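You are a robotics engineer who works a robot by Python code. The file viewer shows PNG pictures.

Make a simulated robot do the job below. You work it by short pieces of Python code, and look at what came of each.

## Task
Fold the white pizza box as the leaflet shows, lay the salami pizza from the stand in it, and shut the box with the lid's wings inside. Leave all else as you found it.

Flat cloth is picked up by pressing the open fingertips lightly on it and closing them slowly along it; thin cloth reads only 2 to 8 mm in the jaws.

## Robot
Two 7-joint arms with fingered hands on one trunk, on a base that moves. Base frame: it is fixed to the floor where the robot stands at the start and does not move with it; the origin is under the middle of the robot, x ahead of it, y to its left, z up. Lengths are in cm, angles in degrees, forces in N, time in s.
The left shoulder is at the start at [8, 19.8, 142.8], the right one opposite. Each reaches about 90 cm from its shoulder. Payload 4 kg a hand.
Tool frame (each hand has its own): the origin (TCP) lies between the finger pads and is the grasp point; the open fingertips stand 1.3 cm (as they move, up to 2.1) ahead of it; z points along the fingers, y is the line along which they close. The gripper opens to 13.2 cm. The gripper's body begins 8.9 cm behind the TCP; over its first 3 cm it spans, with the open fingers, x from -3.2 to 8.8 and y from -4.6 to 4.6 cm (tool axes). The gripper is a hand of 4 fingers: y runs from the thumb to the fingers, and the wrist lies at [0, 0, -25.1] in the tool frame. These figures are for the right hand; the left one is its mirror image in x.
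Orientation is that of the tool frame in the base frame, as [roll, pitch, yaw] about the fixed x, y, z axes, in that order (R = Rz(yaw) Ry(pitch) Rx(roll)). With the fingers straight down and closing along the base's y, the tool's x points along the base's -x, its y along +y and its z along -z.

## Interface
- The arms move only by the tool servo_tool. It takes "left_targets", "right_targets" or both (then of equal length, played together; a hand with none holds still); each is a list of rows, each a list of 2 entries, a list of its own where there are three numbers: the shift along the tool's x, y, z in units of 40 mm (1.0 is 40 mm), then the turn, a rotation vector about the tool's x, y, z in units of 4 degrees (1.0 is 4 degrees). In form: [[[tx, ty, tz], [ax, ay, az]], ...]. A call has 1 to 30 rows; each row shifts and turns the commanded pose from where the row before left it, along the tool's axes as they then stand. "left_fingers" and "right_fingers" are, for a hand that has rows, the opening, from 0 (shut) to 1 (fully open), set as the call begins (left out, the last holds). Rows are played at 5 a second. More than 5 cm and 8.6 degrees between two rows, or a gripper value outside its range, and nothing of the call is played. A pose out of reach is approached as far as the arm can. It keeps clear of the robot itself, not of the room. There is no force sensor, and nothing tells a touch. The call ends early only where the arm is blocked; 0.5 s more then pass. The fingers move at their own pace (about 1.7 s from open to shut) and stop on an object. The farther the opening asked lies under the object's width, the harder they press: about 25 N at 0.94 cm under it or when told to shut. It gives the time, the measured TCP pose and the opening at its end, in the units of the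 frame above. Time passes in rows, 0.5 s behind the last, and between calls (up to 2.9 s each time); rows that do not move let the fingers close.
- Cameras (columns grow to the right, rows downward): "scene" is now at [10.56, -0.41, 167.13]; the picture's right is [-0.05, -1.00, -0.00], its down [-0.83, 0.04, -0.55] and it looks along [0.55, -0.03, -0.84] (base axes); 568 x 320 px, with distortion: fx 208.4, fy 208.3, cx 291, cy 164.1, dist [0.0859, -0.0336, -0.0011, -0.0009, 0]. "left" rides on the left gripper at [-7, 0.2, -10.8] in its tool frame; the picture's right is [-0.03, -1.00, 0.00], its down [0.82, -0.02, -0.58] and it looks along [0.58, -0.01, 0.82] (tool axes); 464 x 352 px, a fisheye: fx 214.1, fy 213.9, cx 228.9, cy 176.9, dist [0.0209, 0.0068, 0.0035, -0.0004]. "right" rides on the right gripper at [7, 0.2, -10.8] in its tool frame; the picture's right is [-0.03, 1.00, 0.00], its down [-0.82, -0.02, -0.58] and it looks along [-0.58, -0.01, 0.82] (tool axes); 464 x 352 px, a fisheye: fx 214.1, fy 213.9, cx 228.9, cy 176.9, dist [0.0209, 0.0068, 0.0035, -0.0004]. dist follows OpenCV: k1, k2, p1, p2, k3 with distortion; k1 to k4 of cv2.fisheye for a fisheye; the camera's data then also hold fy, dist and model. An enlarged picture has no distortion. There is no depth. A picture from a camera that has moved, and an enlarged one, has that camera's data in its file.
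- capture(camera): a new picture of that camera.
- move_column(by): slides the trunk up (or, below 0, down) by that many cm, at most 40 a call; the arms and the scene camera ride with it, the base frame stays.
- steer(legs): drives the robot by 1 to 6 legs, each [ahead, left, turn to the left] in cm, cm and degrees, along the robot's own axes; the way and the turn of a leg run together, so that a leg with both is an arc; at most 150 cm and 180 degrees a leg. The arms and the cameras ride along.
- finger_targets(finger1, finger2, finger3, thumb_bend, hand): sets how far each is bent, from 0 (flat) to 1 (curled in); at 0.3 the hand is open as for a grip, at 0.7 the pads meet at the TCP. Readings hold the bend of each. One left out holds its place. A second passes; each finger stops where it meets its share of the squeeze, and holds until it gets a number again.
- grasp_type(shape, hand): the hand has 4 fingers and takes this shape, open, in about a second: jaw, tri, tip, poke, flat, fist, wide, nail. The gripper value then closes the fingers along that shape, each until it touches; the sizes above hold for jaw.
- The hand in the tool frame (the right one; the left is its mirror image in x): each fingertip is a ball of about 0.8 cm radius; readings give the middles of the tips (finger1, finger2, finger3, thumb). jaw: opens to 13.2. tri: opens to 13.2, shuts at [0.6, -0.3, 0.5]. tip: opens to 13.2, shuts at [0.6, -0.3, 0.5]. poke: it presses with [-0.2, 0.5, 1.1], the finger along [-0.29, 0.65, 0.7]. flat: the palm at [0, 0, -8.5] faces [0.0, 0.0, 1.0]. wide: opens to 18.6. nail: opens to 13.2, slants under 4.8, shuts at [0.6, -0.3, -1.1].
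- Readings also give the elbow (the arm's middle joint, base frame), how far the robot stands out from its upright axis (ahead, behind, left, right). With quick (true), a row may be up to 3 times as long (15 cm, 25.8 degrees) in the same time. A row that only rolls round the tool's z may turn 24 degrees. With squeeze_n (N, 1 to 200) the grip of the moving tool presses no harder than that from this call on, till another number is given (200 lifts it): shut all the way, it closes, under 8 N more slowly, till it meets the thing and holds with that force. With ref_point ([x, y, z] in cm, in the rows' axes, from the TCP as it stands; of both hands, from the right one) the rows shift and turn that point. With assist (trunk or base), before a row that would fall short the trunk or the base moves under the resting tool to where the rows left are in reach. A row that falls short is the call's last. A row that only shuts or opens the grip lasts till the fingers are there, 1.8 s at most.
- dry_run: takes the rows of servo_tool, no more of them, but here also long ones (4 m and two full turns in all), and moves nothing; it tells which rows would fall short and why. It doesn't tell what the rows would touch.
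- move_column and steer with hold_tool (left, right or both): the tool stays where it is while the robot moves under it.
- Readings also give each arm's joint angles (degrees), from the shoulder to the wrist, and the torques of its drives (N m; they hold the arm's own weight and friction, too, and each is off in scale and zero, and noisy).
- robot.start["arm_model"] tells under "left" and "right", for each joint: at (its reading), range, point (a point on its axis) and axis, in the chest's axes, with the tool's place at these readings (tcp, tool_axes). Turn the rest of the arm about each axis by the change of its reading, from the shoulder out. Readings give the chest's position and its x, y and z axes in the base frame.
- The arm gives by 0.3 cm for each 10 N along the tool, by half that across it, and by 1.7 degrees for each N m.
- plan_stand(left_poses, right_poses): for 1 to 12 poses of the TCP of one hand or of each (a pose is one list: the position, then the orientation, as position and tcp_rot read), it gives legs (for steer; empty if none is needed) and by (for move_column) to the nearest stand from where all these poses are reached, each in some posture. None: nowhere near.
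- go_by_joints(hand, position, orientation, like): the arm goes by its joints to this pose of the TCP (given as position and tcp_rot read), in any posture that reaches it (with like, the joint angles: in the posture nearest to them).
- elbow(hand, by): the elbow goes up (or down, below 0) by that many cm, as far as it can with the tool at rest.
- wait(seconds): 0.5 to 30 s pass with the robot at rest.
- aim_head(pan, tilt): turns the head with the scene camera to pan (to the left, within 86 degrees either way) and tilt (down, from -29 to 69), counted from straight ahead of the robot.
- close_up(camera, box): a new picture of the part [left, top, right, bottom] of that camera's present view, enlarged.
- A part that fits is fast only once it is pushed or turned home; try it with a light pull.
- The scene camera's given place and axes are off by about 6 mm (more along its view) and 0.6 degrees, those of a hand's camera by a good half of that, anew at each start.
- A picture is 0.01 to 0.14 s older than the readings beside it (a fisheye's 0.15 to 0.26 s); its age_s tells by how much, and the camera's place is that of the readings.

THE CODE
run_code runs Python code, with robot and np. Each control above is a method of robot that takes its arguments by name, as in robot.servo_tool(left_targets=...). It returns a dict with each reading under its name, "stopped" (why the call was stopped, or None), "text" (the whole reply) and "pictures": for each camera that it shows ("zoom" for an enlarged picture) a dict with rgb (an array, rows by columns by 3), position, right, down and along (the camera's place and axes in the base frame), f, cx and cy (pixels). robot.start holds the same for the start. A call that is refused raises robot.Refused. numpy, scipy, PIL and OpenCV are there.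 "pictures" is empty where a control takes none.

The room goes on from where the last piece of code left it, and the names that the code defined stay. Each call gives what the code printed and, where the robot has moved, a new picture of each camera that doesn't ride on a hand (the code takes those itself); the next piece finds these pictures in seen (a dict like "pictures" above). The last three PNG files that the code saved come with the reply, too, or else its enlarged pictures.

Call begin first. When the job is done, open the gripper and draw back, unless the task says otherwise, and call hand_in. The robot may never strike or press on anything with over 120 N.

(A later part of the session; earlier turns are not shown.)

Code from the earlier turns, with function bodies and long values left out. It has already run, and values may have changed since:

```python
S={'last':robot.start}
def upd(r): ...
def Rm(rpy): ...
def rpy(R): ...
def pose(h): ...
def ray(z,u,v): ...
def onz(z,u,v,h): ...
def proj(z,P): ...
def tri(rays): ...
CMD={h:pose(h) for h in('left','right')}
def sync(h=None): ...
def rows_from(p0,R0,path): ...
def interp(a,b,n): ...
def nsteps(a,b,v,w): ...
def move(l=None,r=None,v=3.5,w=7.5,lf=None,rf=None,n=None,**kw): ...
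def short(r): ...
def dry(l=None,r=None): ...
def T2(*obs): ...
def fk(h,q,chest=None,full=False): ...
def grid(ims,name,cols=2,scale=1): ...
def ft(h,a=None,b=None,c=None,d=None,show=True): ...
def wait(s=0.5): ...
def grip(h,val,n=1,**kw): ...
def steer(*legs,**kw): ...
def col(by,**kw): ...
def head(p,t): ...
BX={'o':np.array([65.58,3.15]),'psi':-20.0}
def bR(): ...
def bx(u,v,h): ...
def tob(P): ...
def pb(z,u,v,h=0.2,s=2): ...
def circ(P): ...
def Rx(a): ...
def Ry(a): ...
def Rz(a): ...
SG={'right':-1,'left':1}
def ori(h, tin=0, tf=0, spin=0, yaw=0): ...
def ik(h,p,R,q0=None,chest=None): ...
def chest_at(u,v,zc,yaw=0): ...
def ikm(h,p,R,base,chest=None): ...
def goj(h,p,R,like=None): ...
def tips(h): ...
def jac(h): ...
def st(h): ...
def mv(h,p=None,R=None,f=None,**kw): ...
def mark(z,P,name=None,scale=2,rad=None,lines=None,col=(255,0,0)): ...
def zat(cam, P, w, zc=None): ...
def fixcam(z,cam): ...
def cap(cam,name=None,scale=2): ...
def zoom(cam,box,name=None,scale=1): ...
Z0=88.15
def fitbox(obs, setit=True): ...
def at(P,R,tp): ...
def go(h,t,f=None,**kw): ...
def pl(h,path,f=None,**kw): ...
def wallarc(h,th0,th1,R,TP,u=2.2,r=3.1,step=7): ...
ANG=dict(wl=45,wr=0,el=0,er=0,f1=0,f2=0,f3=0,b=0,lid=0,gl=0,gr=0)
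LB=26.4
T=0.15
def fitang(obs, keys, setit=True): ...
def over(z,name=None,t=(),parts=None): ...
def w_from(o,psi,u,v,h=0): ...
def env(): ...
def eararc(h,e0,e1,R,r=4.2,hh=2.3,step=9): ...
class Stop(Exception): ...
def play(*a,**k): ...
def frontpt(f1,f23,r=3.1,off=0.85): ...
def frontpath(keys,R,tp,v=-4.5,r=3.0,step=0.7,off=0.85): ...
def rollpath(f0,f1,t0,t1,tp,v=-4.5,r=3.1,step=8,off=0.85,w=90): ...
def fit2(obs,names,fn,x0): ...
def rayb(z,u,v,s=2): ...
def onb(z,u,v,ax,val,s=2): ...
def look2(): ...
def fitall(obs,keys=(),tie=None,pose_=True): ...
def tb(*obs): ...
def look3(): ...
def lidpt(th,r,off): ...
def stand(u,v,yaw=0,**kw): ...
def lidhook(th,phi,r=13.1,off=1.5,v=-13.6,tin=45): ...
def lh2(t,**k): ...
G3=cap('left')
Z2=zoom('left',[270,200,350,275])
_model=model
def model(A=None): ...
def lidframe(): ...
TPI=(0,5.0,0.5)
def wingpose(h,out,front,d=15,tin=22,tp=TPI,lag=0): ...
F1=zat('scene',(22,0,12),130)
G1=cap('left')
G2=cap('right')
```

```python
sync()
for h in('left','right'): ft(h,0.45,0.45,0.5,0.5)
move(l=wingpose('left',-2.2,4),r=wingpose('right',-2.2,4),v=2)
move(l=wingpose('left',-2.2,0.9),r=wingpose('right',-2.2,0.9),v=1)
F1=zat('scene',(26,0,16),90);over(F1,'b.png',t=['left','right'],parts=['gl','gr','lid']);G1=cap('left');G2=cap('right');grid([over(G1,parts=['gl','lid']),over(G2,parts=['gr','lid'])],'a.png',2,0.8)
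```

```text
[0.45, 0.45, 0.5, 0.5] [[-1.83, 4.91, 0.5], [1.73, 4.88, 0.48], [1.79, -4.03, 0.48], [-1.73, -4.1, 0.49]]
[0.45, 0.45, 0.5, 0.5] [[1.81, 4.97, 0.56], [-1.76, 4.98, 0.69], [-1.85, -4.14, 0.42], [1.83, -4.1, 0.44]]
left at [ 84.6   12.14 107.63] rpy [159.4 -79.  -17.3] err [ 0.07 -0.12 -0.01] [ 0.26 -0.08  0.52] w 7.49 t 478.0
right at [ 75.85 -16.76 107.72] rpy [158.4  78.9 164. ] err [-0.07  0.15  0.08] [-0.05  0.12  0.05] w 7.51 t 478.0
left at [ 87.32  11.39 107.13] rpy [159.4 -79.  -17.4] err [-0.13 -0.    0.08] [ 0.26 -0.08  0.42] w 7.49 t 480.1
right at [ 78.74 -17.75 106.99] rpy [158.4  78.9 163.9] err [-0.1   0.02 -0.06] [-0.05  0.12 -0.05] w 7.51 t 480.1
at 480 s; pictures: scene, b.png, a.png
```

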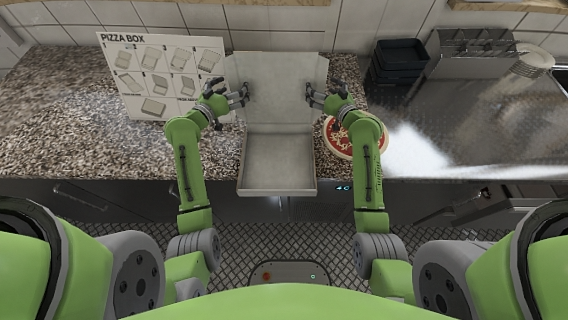

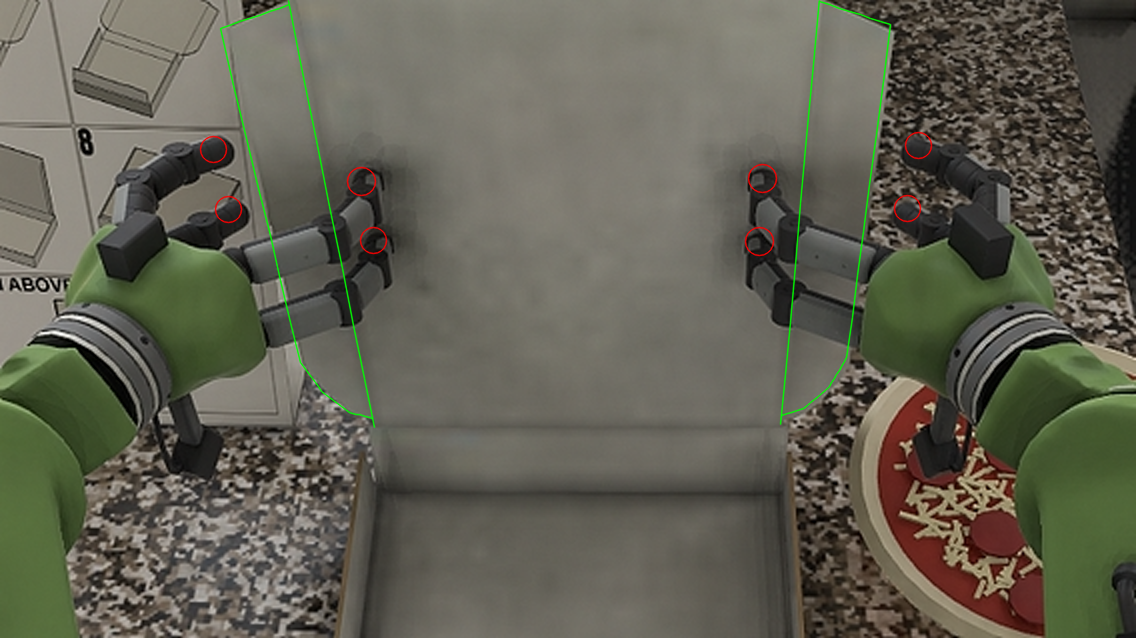

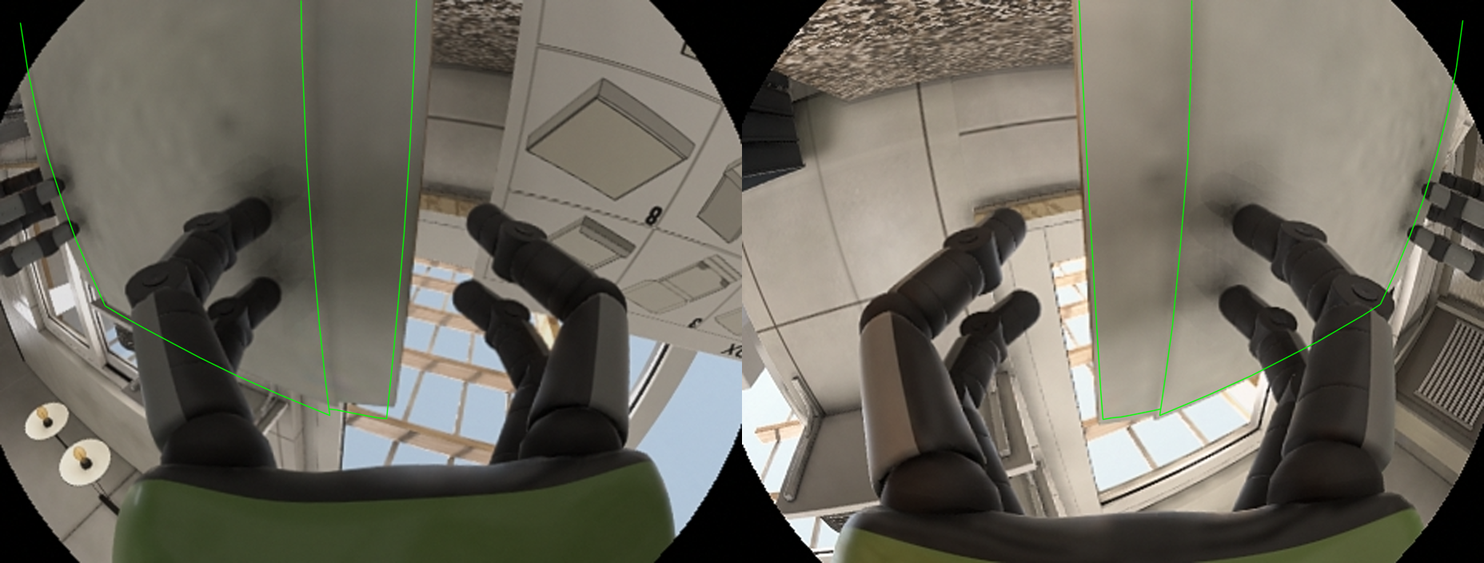

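```python
def both_curl(b):
    for h in('left','right'): ft(h,None,None,b,b,show=False)
    print(b,[np.array(S['last'][h+'_fingertips'])[:,1:].ravel() for h in('left','right')])
ims=[]
for b in [0.66,0.73,0.78,0.83]:
    both_curl(b)
    if b>0.7: ims+= [cap('left'),cap('right')]
grid(ims[0::2]+ims[1::2],'a.png',3)
F1=zat('scene',(22,0,12),120);over(F1,'b.png',parts=['base','lid']);
```

```text
0.66 [array([ 4.9 ,  0.64,  4.88,  0.48, -1.54,  0.46, -1.5 ,  0.47]), array([ 4.97,  0.56,  4.98,  0.69, -1.58,  0.48, -1.47,  0.5 ])]
0.73 [array([ 4.7 ,  0.5 ,  4.73,  0.51, -0.54,  0.32, -0.84,  0.05]), array([ 5.26,  0.59,  4.9 ,  0.6 , -0.3 ,  0.16,  0.56,  0.  ])]
0.78 [array([ 4.81,  0.5 ,  5.11,  0.54,  0.26, -0.34, -0.26,  0.05]), array([ 4.65,  0.55,  4.9 ,  0.45, -0.02, -0.31, -0.21,  0.13])]
0.83 [array([ 5.02,  0.34,  5.06,  0.51,  0.62, -0.64,  0.99, -0.46]), array([ 5.42,  0.57,  5.29,  0.58,  0.82, -0.72,  1.1 , -0.72])]
at 491 s; pictures: scene, a.png, b.png
```

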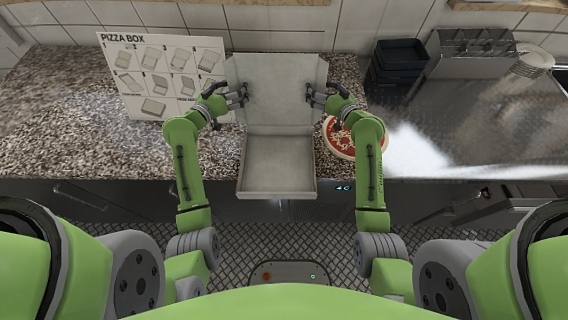

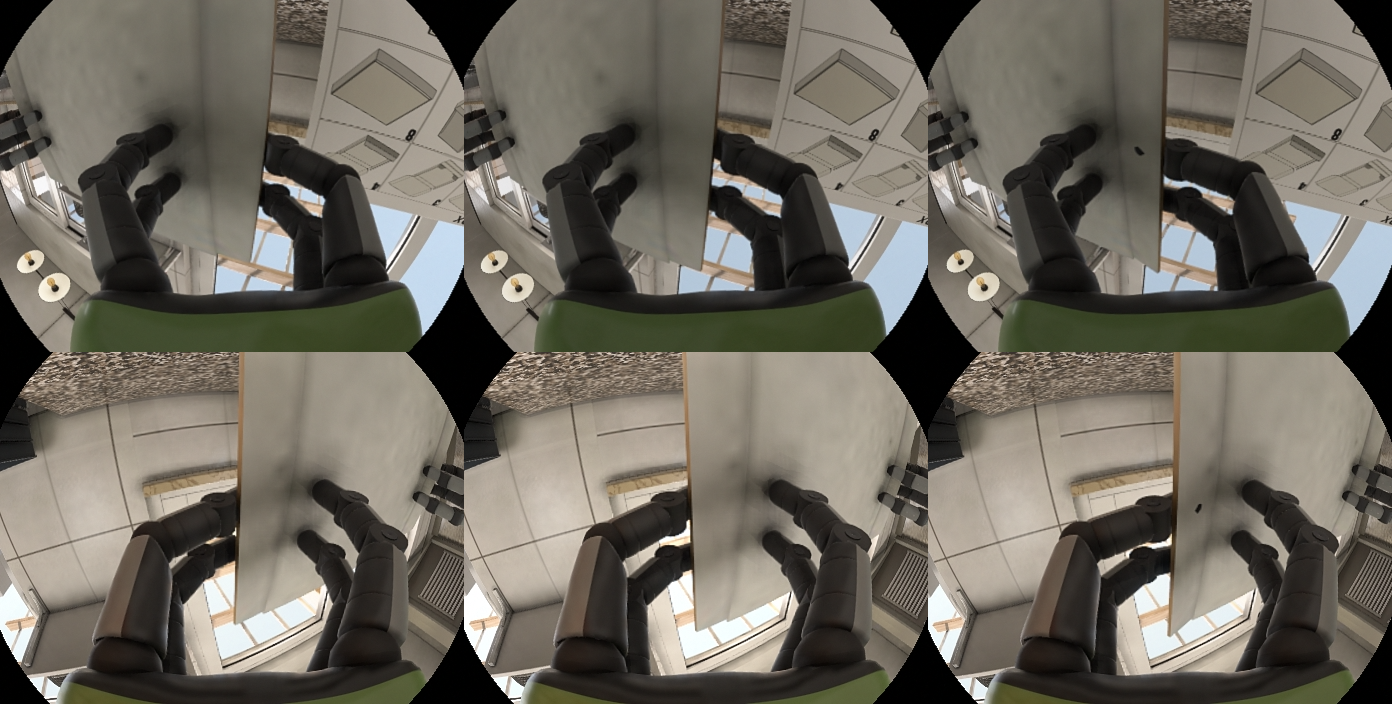

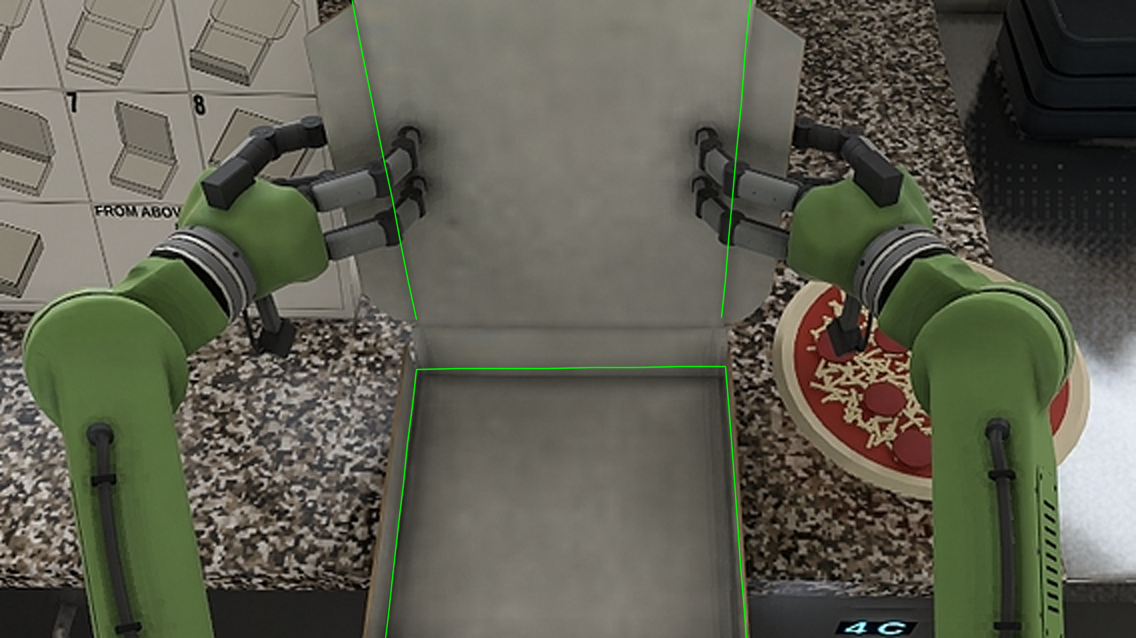

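```python
ims=[]
for b in [0.87,0.91,0.95]:
    both_curl(b);ims+= [cap('left'),cap('right')]
grid(ims[0::2]+ims[1::2],'a.png',3)
F1=zat('scene',(24,0,16),120);over(F1,'b.png',parts=['base','lid']);st('left');st('right')
```

```text
0.87 [array([ 4.89,  0.39,  4.92,  0.6 ,  0.77, -0.85,  1.1 , -0.67]), array([ 5.54,  0.57,  5.22,  0.64,  1.16, -1.12,  1.6 , -0.83])]
0.91 [array([ 4.89,  0.39,  4.93,  0.5 ,  1.2 , -1.08,  1.37, -0.97]), array([ 5.33,  0.61,  5.22,  0.64,  1.24, -1.33,  1.47, -0.87])]
0.95 [array([ 4.74,  0.5 ,  4.79,  0.49,  1.08, -1.41,  1.14, -0.83]), array([ 5.28,  0.67,  5.15,  0.65,  1.43, -1.58,  1.68, -0.93])]
left cmd [31.69 15.2  18.9 ] err [-0.14  0.1   0.13] rot [-0.21  0.1  -0.03] tq [-4.82, 9.54, 12.29, 8.41] tips_t [ 4.74  0.5   4.79  0.49  1.08 -1.41  1.14 -0.83]
right cmd [ 31.69 -15.2   18.9 ] err [-0.23 -0.23 -0.07] rot [-0.   -0.    1.04] tq [-4.03, 11.36, 14.93, 9.58] tips_t [ 5.28  0.67  5.15  0.65  1.43 -1.58  1.68 -0.93]
at 498 s; pictures: scene, a.png, b.png
```

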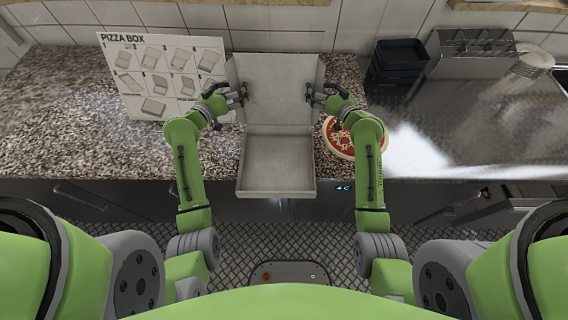

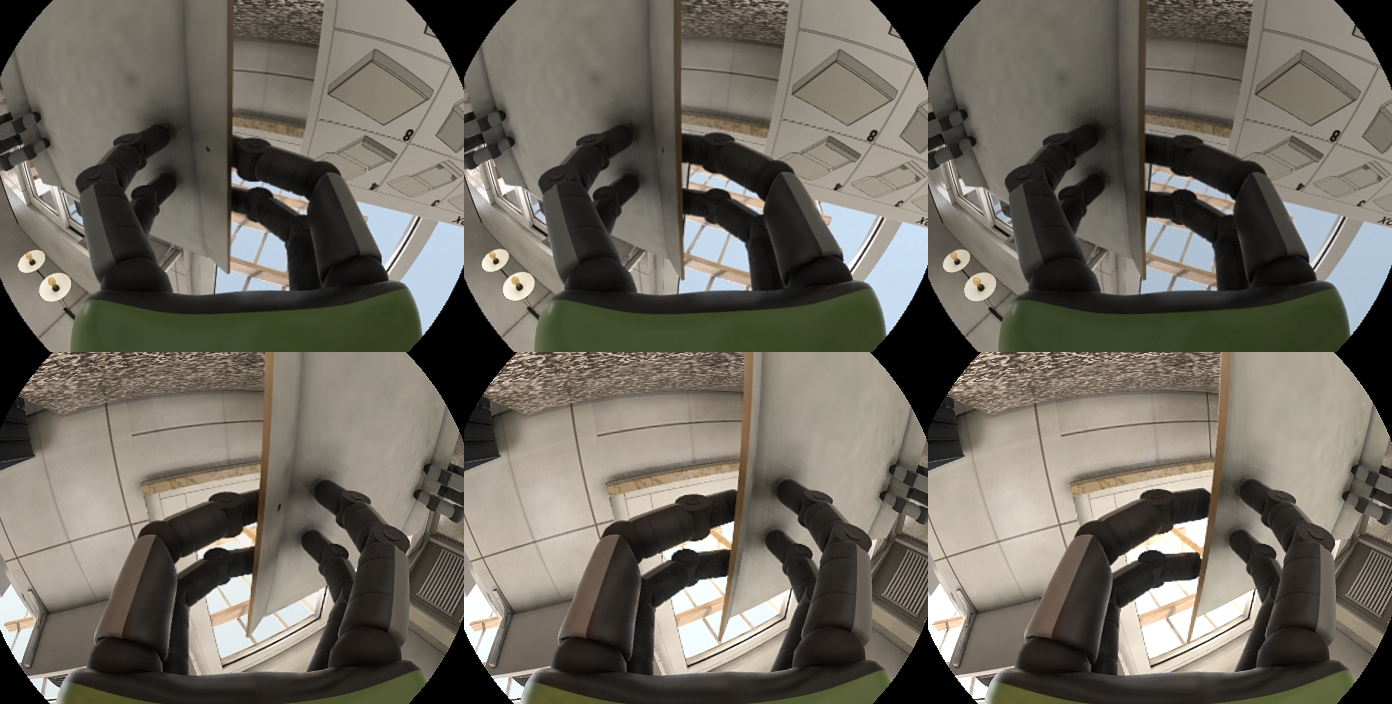

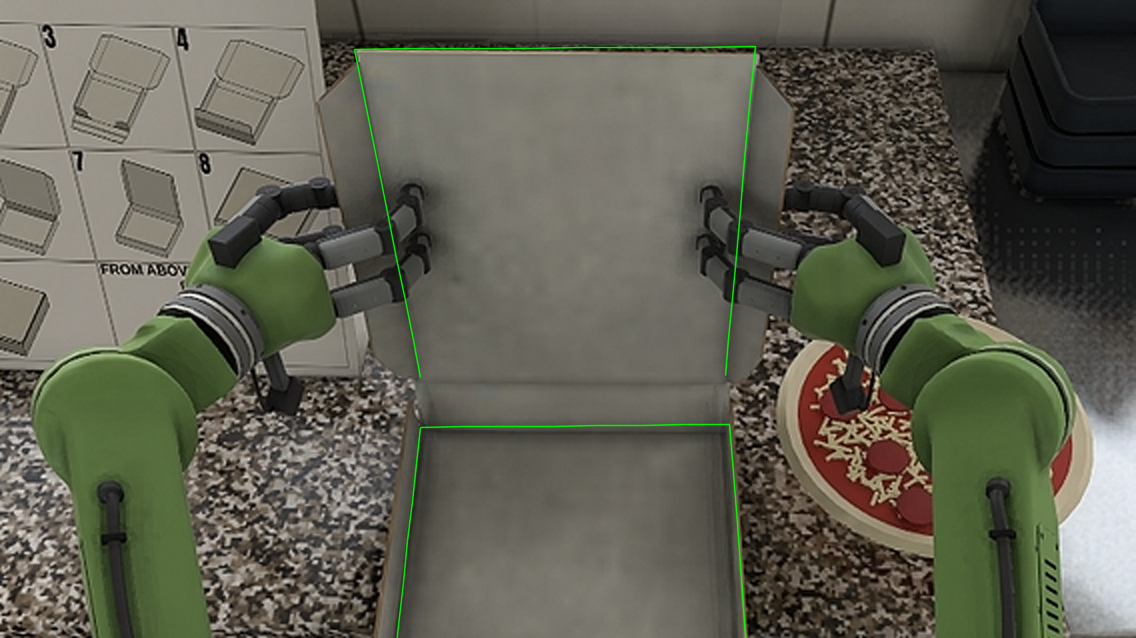

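```python
both_curl(0.84)
move(l=wingpose('left',-2.2,0.9,tin=2),r=wingpose('right',-2.2,0.9,tin=2),n=7)
ims=[cap('left'),cap('right')];print(tips('left')[2:],tips('right')[2:])
move(l=wingpose('left',-3.3,1.0,tin=0),r=wingpose('right',-3.3,1.0,tin=0),n=4)
ims+=[cap('left'),cap('right')];print(tips('left')[2:],tips('right')[2:])
grid(ims[0::2]+ims[1::2],'a.png',2,1.3)
F1=zat('scene',(24,0,16),120);over(F1,'b.png',parts=['base','lid']);st('left');st('right')
```

```text
0.84 [array([ 4.88,  0.56,  4.9 ,  0.59,  1.19, -1.48,  1.22, -1.39]), array([ 5.33,  0.56,  5.31,  0.62,  1.08, -1.33,  0.49,  0.17])]
left at [ 85.72  11.98 107.38] rpy [176.8 -79.  -15.3] err [-0.15 -0.08 -0.  ] [-0.22  0.06 -0.03] w 2.57 t 503.1
right at [ 77.01 -17.57 107.34] rpy [175.1  79.  161.6] err [-0.14 -0.1  -0.04] [ 0.53 -0.17  0.89] w 3.44 t 503.1
[[28.8  14.08 21.38]
 [28.16 13.89 17.78]] [[ 29.34 -14.93  21.14]
 [ 29.66 -15.02  17.32]]
left at [ 85.41  11.34 107.45] rpy [-179.5  -78.8  -16.4] err [0.12 0.27 0.02] [0.15 0.16 0.54] w 2.35 t 504.8
right at [ 76.97 -16.67 107.35] rpy [178.8  78.9 162.6] err [-0.24 -0.35 -0.08] [0.25 0.03 0.22] w 3.43 t 504.8
[[28.74 13.3  21.44]
 [27.67 13.2  17.73]] [[ 29.17 -14.1   21.12]
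 [ 29.38 -14.18  17.32]]
left cmd [29.71 14.28 19.28] err [0.03 0.29 0.02] rot [0.1  0.2  0.54] tq [-6.4, 8.2, 12.78, 8.69] tips_t [ 4.49  0.48  5.05  0.54  1.26 -1.41  1.36 -1.75]
right cmd [ 29.71 -14.28  19.28] err [-0.13 -0.4  -0.08] rot [0.23 0.1  0.22] tq [-5.5, 10.51, 14.49, 9.15] tips_t [ 5.42  0.58  5.    0.57  0.59 -0.77  0.49  0.17]
at 505 s; pictures: scene, a.png, b.png
```

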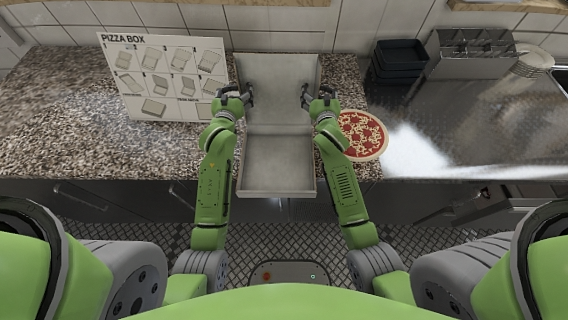

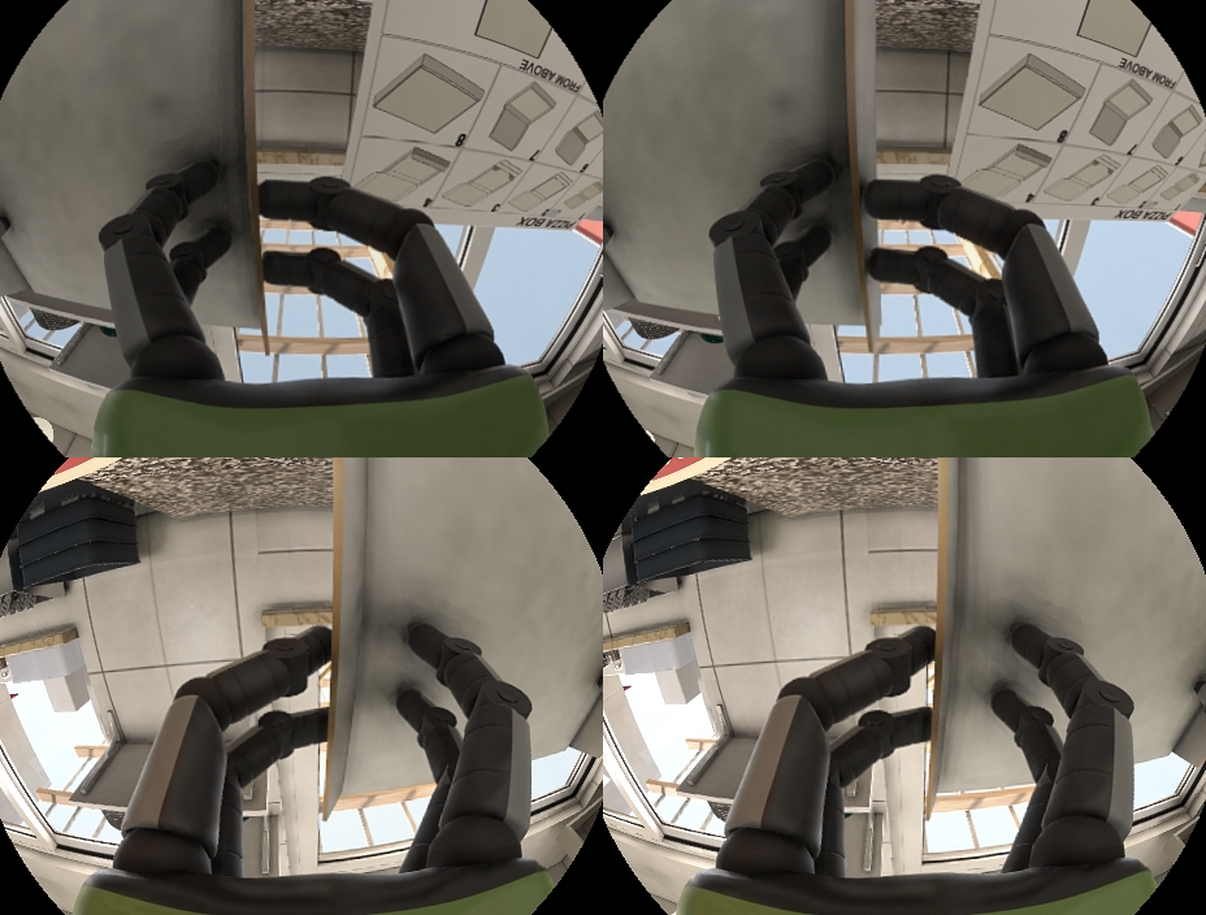

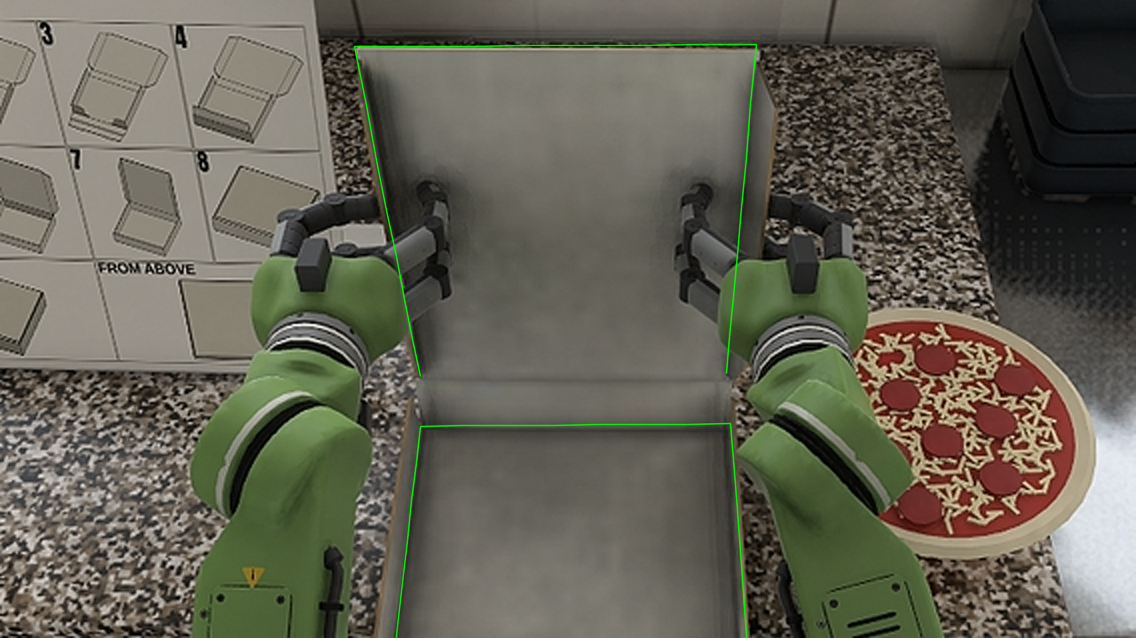

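```python
ft('right',None,None,0.86,0.87);wait(0.5);print(tips('right')[2:])
ims=[cap('left'),cap('right')]
move(l=wingpose('left',-3.4,1.0,tin=0),r=wingpose('right',-4.1,1.1,tin=0),n=4)
ims+=[cap('left'),cap('right')];print(tips('left')[2:],tips('right')[2:])
grid(ims[0::2]+ims[1::2],'a.png',2,1.3)
F1=zat('scene',(24,0,16),120);over(F1,'b.png',parts=['base','lid']);st('left');st('right')
```

```text
[0.42, 0.43, 0.86, 0.92] [[1.79, 5.46, 0.68], [-1.78, 5.29, 0.77], [-1.81, 1.77, -1.74], [1.78, 1.74, -1.59]]
[[ 27.97 -12.49  21.39]
 [ 27.1  -12.48  17.8 ]]
left at [ 85.23  10.88 107.69] rpy [179.9 -79.  -15.7] err [-0.04 -0.09  0.26] [-0.02  0.01  0.65] w 2.49 t 507.9
right at [ 77.11 -15.63 107.49] rpy [-179.6   79.   164. ] err [-0.23 -0.1   0.04] [-0.07  0.02  0.05] w 3.17 t 507.9
[[28.66 12.77 21.61]
 [27.06 12.28 18.13]] [[ 27.96 -11.82  21.49]
 [ 26.74 -11.71  18.08]]
left cmd [29.71 14.18 19.28] err [-0.01 -0.1   0.26] rot [-0.02 -0.    0.65] tq [0.08, 7.71, 11.98, 8.25] tips_t [ 4.58  0.68  5.05  0.54  1.3  -1.43  1.77 -2.35]
right cmd [ 29.61 -13.48  19.3 ] err [-0.19 -0.16  0.04] rot [-0.08 -0.    0.05] tq [0.78, 10.38, 14.73, 9.37] tips_t [ 5.38  0.69  5.29  0.77  1.82 -1.84  1.94 -2.39]
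at 508 s; pictures: scene, a.png, b.png
```

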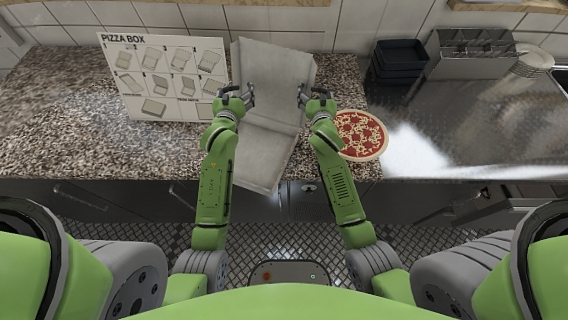

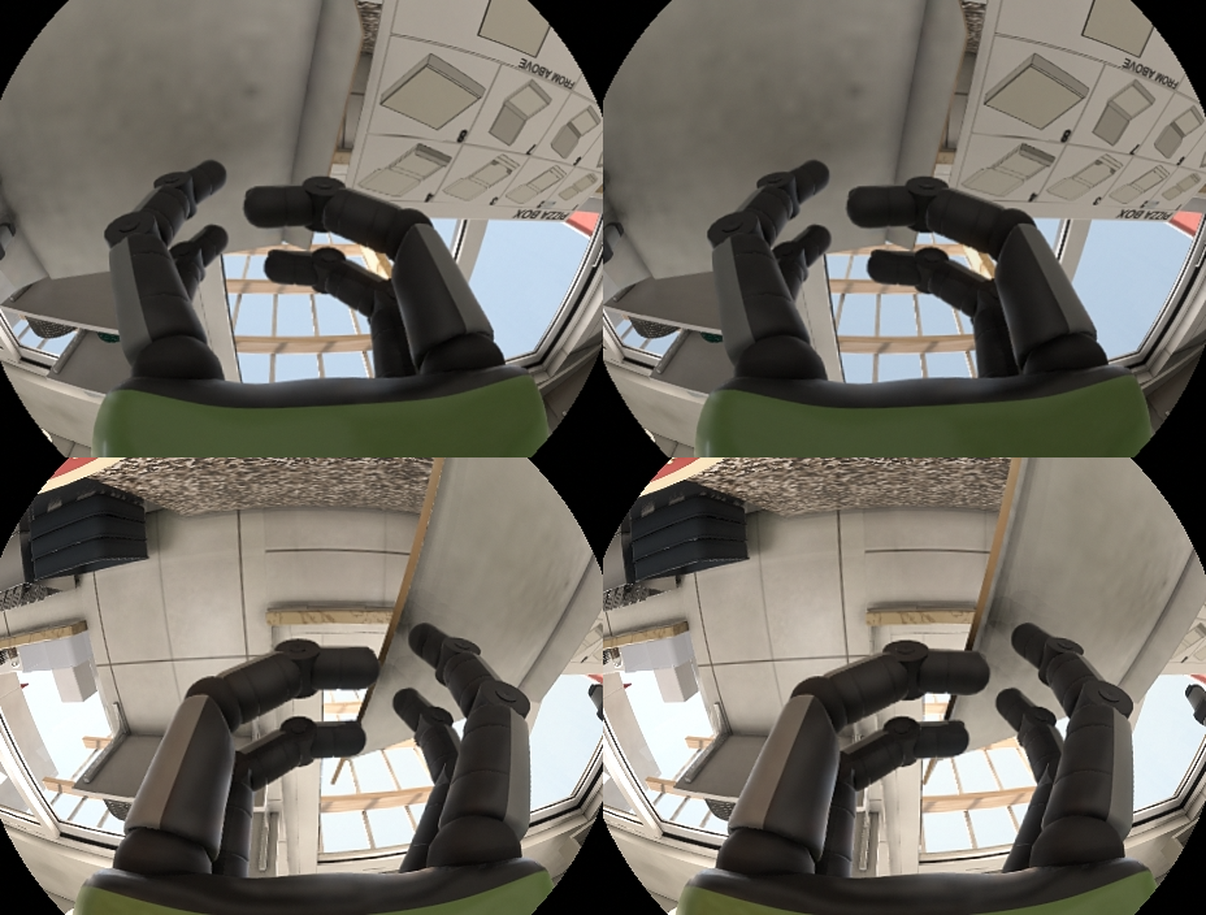

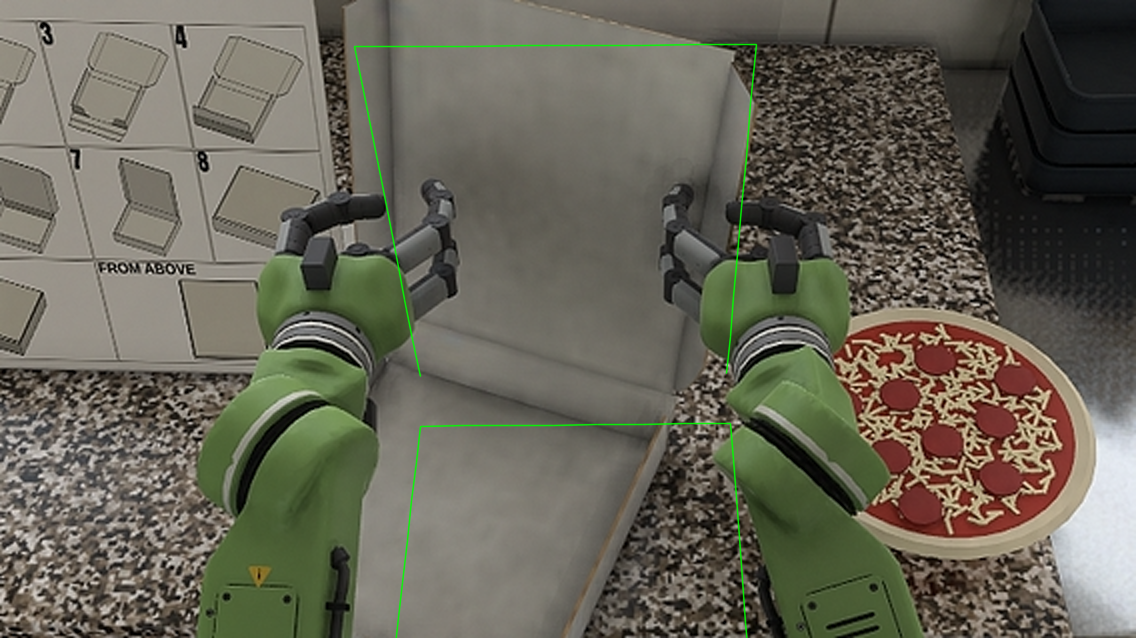

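```python
move(l=wingpose('left',0,6,tin=10),r=wingpose('right',0,6,tin=10),v=2)
move(l=wingpose('left',14,12,tin=30,d=17),r=wingpose('right',10,12,tin=30,d=17),v=2.5)
F1=zat('scene',(22,2,10),130);mark(F1,None,'a.png')
G1=cap('left');G2=cap('right');grid([G1,G2],'b.png',2,1.5)
F2=zat('scene',(15,5,2),75);mark(F2,None,'c.png');
```

```text
left at [ 82.16  15.27 108.22] rpy [170.6 -79.2 -17.1] err [-0.19 -0.12 -0.  ] [ 0.05 -0.22 -0.07] w 2.48 t 509.0
right at [ 72.15 -18.43 108.21] rpy [170.   79.  163.2] err [-0.24 -0.08 -0.01] [-0.   -0.   -0.36] w 3.03 t 509.0
left at [ 82.16  29.41 111.15] rpy [150.8 -79.3 -16.8] err [-0.34 -0.08  0.14] [ 0.06 -0.33  0.43] w 2.48 t 510.8
right at [ 65.76 -26.45 111.02] rpy [150.5  78.9 164. ] err [-0.23 -0.01  0.01] [-0.06  0.12 -0.05] w 3.09 t 510.8
at 511 s; pictures: scene, a.png, b.png, c.png
```

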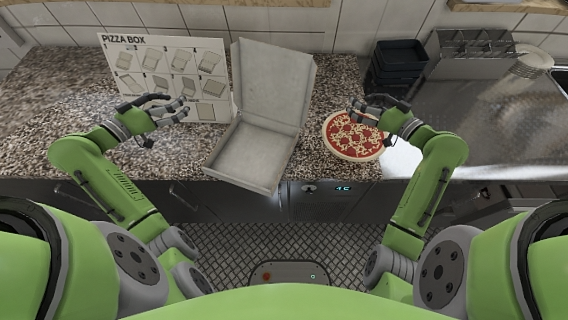

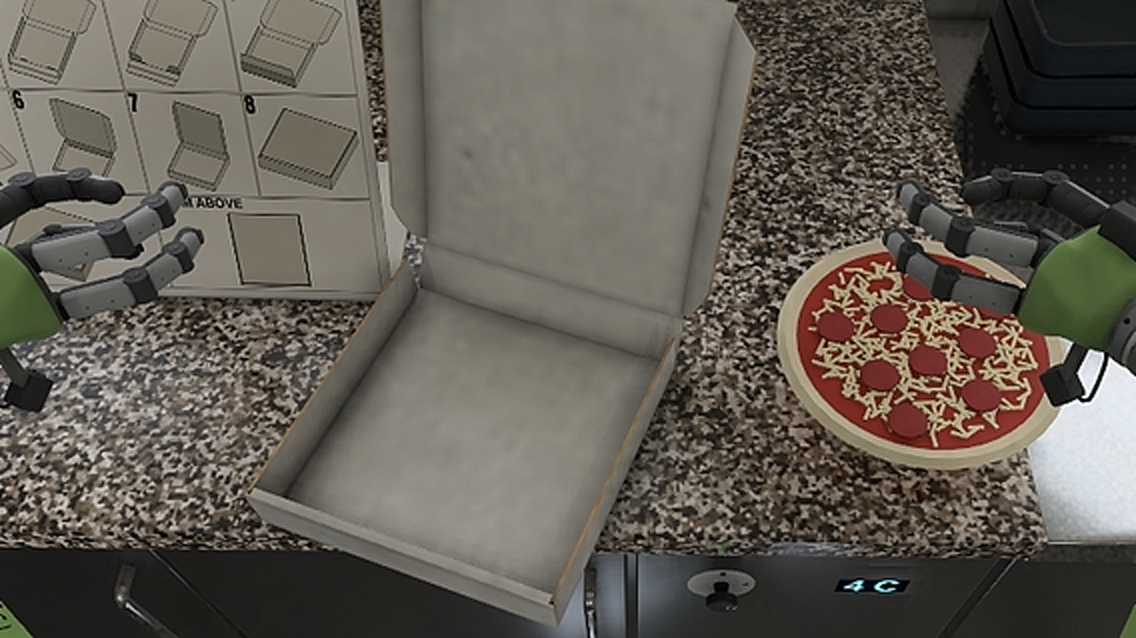

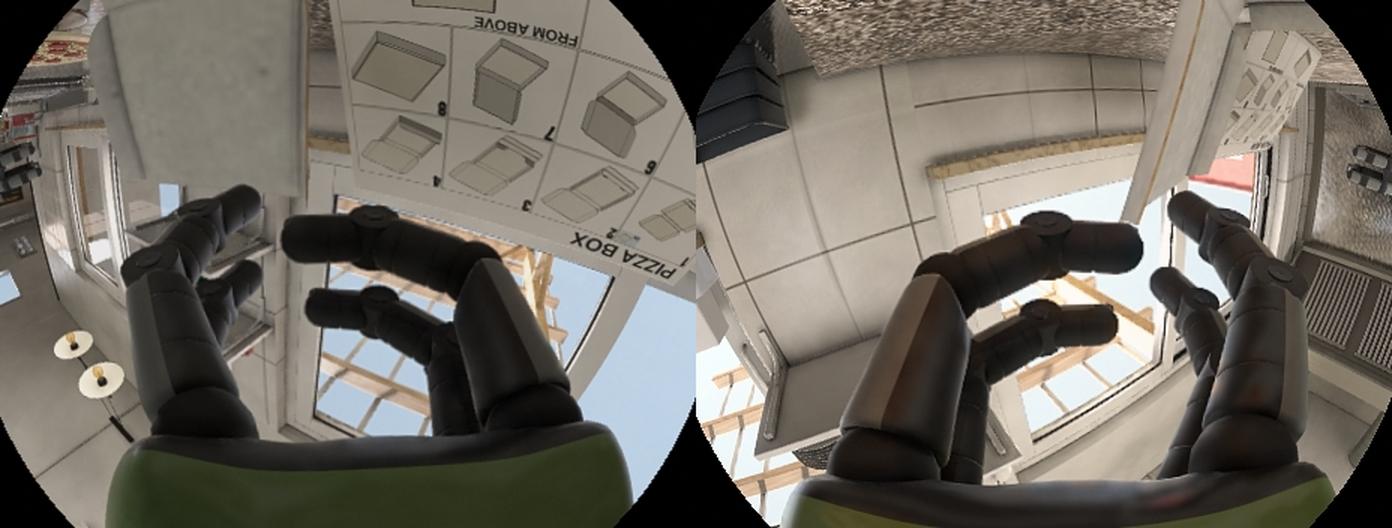

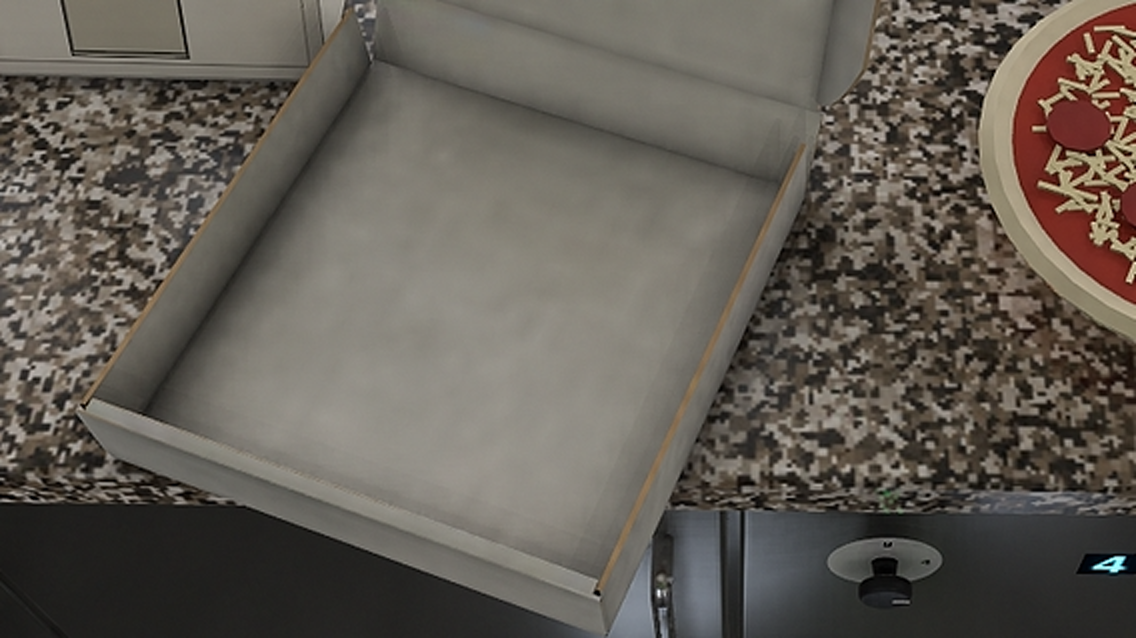

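```python
BXA=dict(o=BX['o'].copy(),psi=BX['psi'])
F3=zoom('scene',[205,28,345,132]);mark(F3,None,'a.png')
BX['psi']-=24;BX['o']=BX['o']+np.array([3,8])
ANG.update(wl=90,wr=90,f1=88)
fitall([(F2,84,406,'wl',1),(F2,349,13,'wl',2),(F2,598,592,'wr',1),(F2,802,146,'wr',2),(F2,375,62,(26.3,13,0.3),0),(F2,819,113,'b',2)],['wl','wr','b'])
over(F1,'b.png');
```

```text
shift [0.78 6.53] turn 2.62 {'o': array([60.58, 18.24]), 'psi': np.float64(-37.820842368872896)} {'wl': 87.2, 'wr': 95.9, 'b': 58.1} res [0.03 0.22 0.02 0.07 0.25 0.24]
at 511 s; pictures: a.png, b.png
```

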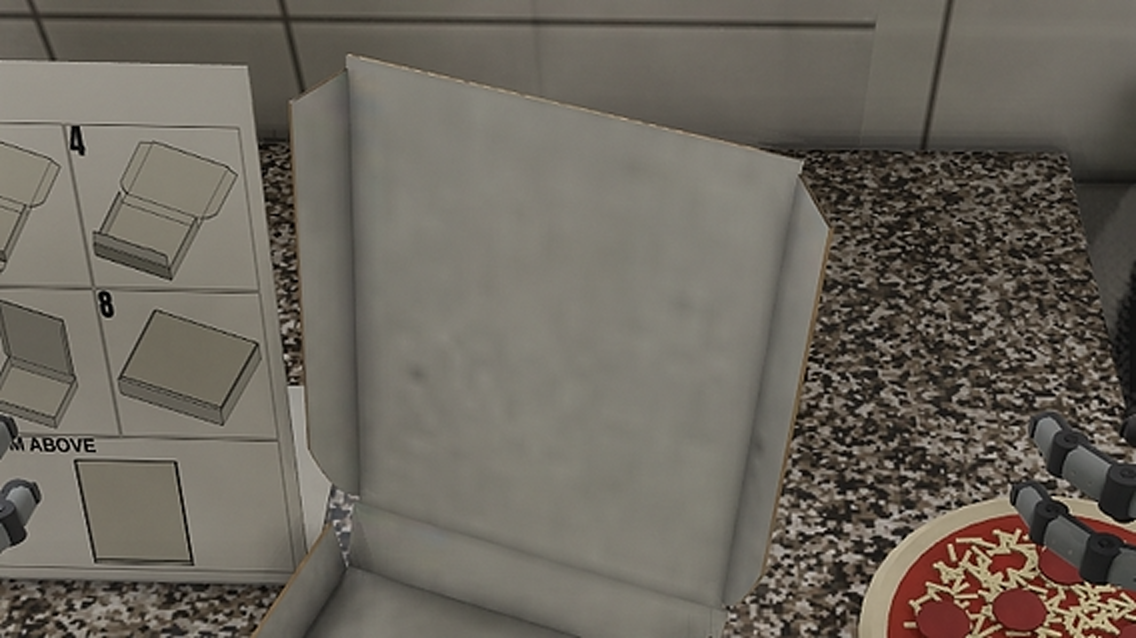

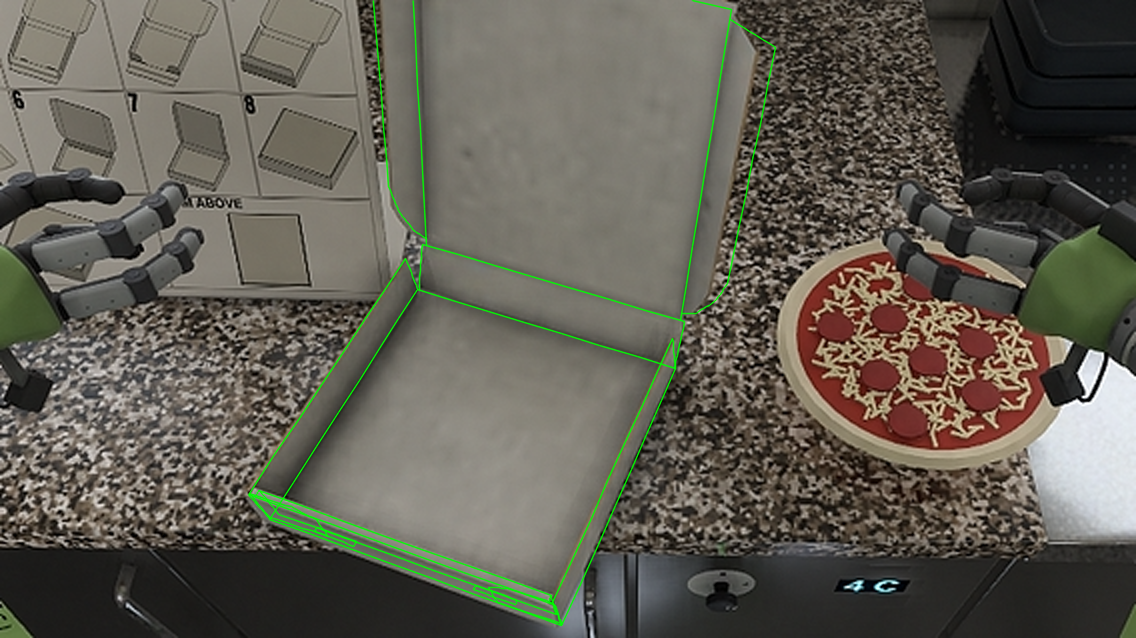

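```python
ANG.update(wl=90,wr=90,gl=60,gr=55,b=62)
fitall([(F2,84,406,'wl',1),(F2,349,13,'wl',2),(F2,598,592,'wr',1),(F2,802,146,'wr',2),(F2,375,62,(26.3,13,0.3),0),(F2,819,113,'b',2),(F3,348,55,'lid',1),(F3,803,160,'lid',2),(F3,291,102,'gl',4),(F3,830,230,'gr',4),(F3,306,445,'gl',3)],['b','lid','gl','gr'])
over(F3,'a.png');over(F2,'b.png');env()
```

```text
shift [-0.04  0.31] turn -0.34 {'o': array([60.74, 18.52]), 'psi': np.float64(-38.16549344172304)} {'b': 53.2, 'lid': 16.3, 'gl': 63.2, 'gr': 43.3} res [0.08 0.26 0.17 0.23 0.37 0.16 0.09 0.21 0.15 0.19 0.13]
edge [array([0.28, 6.57, 0.  ]), array([ 13.29, -28.82,   0.  ])] pizza [ 33.92 -32.38   5.  ] leaf [array([24.  , 14.49,  0.  ]), array([38.83, 19.91, 26.4 ])] chest [-30.99 -32.02  44.88]
at 511 s; pictures: a.png, b.png
```

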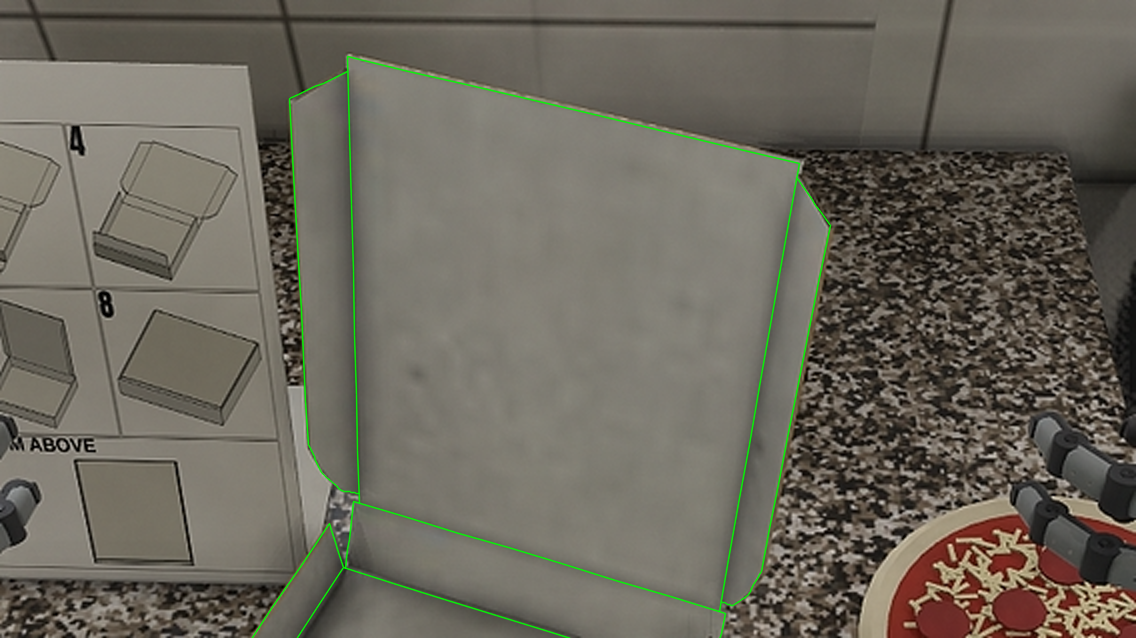

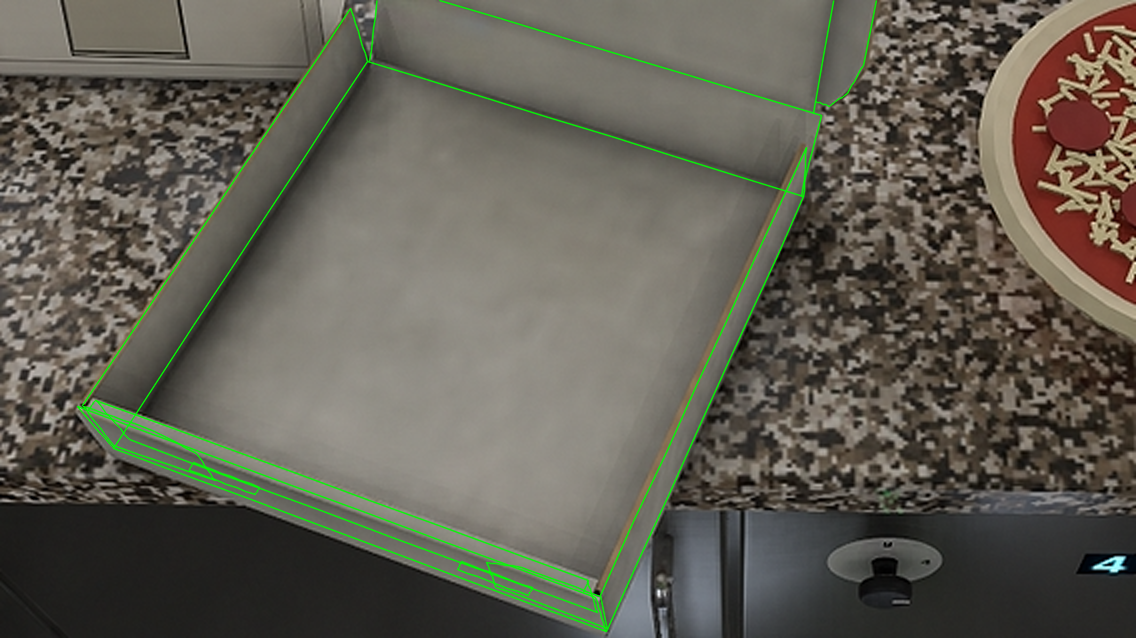

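```python
sync()
col(5)
for h in('left','right'): upd(robot.grasp_type(shape='jaw',hand=h))
Rp=ori('left',0,5,90)
path=[(bx(2,10,18),ori('left',0,40,45)),(bx(0.3,2,9),Rp),(bx(0.3,2,3.2),Rp)]
def boxpath(o1,psi1,hand_pose,n):
    o0=np.r_[BX['o'],Z0];p,R=hand_pose;out=[]
    for k in range(1,n+1):
        f=k/n;o=o0+f*(np.r_[o1,Z0]-o0);Q=Rz(f*(psi1-BX['psi']));out.append((o+Q@(p-o0),Q@R))
    return out
P=boxpath(BXA['o'],-17.5,path[-1],16)
print(dry(l=path+P))
print(tob(CMD['left'][0]),tob(CMD['right'][0]))
```

```text
chest [16.59, 12.36, 137.85] None
every row is in reach
left fingertips at the last pose, as now bent (base frame): [[47.2, 11.6, 90.4], [46.1, 8.1, 90.4], [60.2, 3.7, 91.7], [61.3, 7.2, 91.7]]
[10.06 21.73 27.89] [ 31.94 -32.1   27.77]
at 515 s; pictures: scene
```

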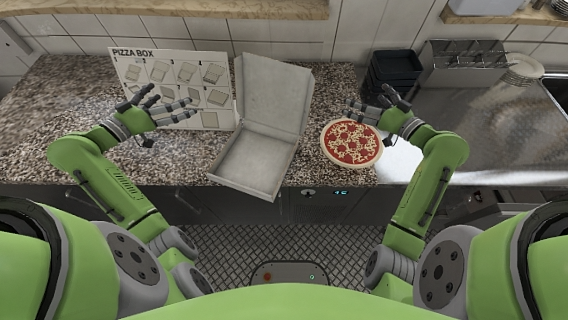

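```python
go('left',path[0],f=0.3);go('left',path[1])
G1=cap('left');over(G1,'a.png',t=['left'],parts=['f1','f2','f3','wl']);print(tips('left'))
```

```text
left at [ 68.73  25.03 106.39] rpy [-149.5  -27.   -90.6] err [ 0.24 -0.11  0.24] [0.04 0.16 0.03] w 3.76 t 517.0
left at [62.08 19.79 97.24] rpy [-175.     0.  -128.2] err [-0.13 -0.11  0.09] [-0.    0.   -0.03] w 3.99 t 519.2
[[-2.46  3.62  8.32]
 [-2.34 -0.07  8.41]
 [ 3.11  0.09  8.91]
 [ 3.12  3.73  8.84]]
at 519 s; pictures: scene, a.png
```

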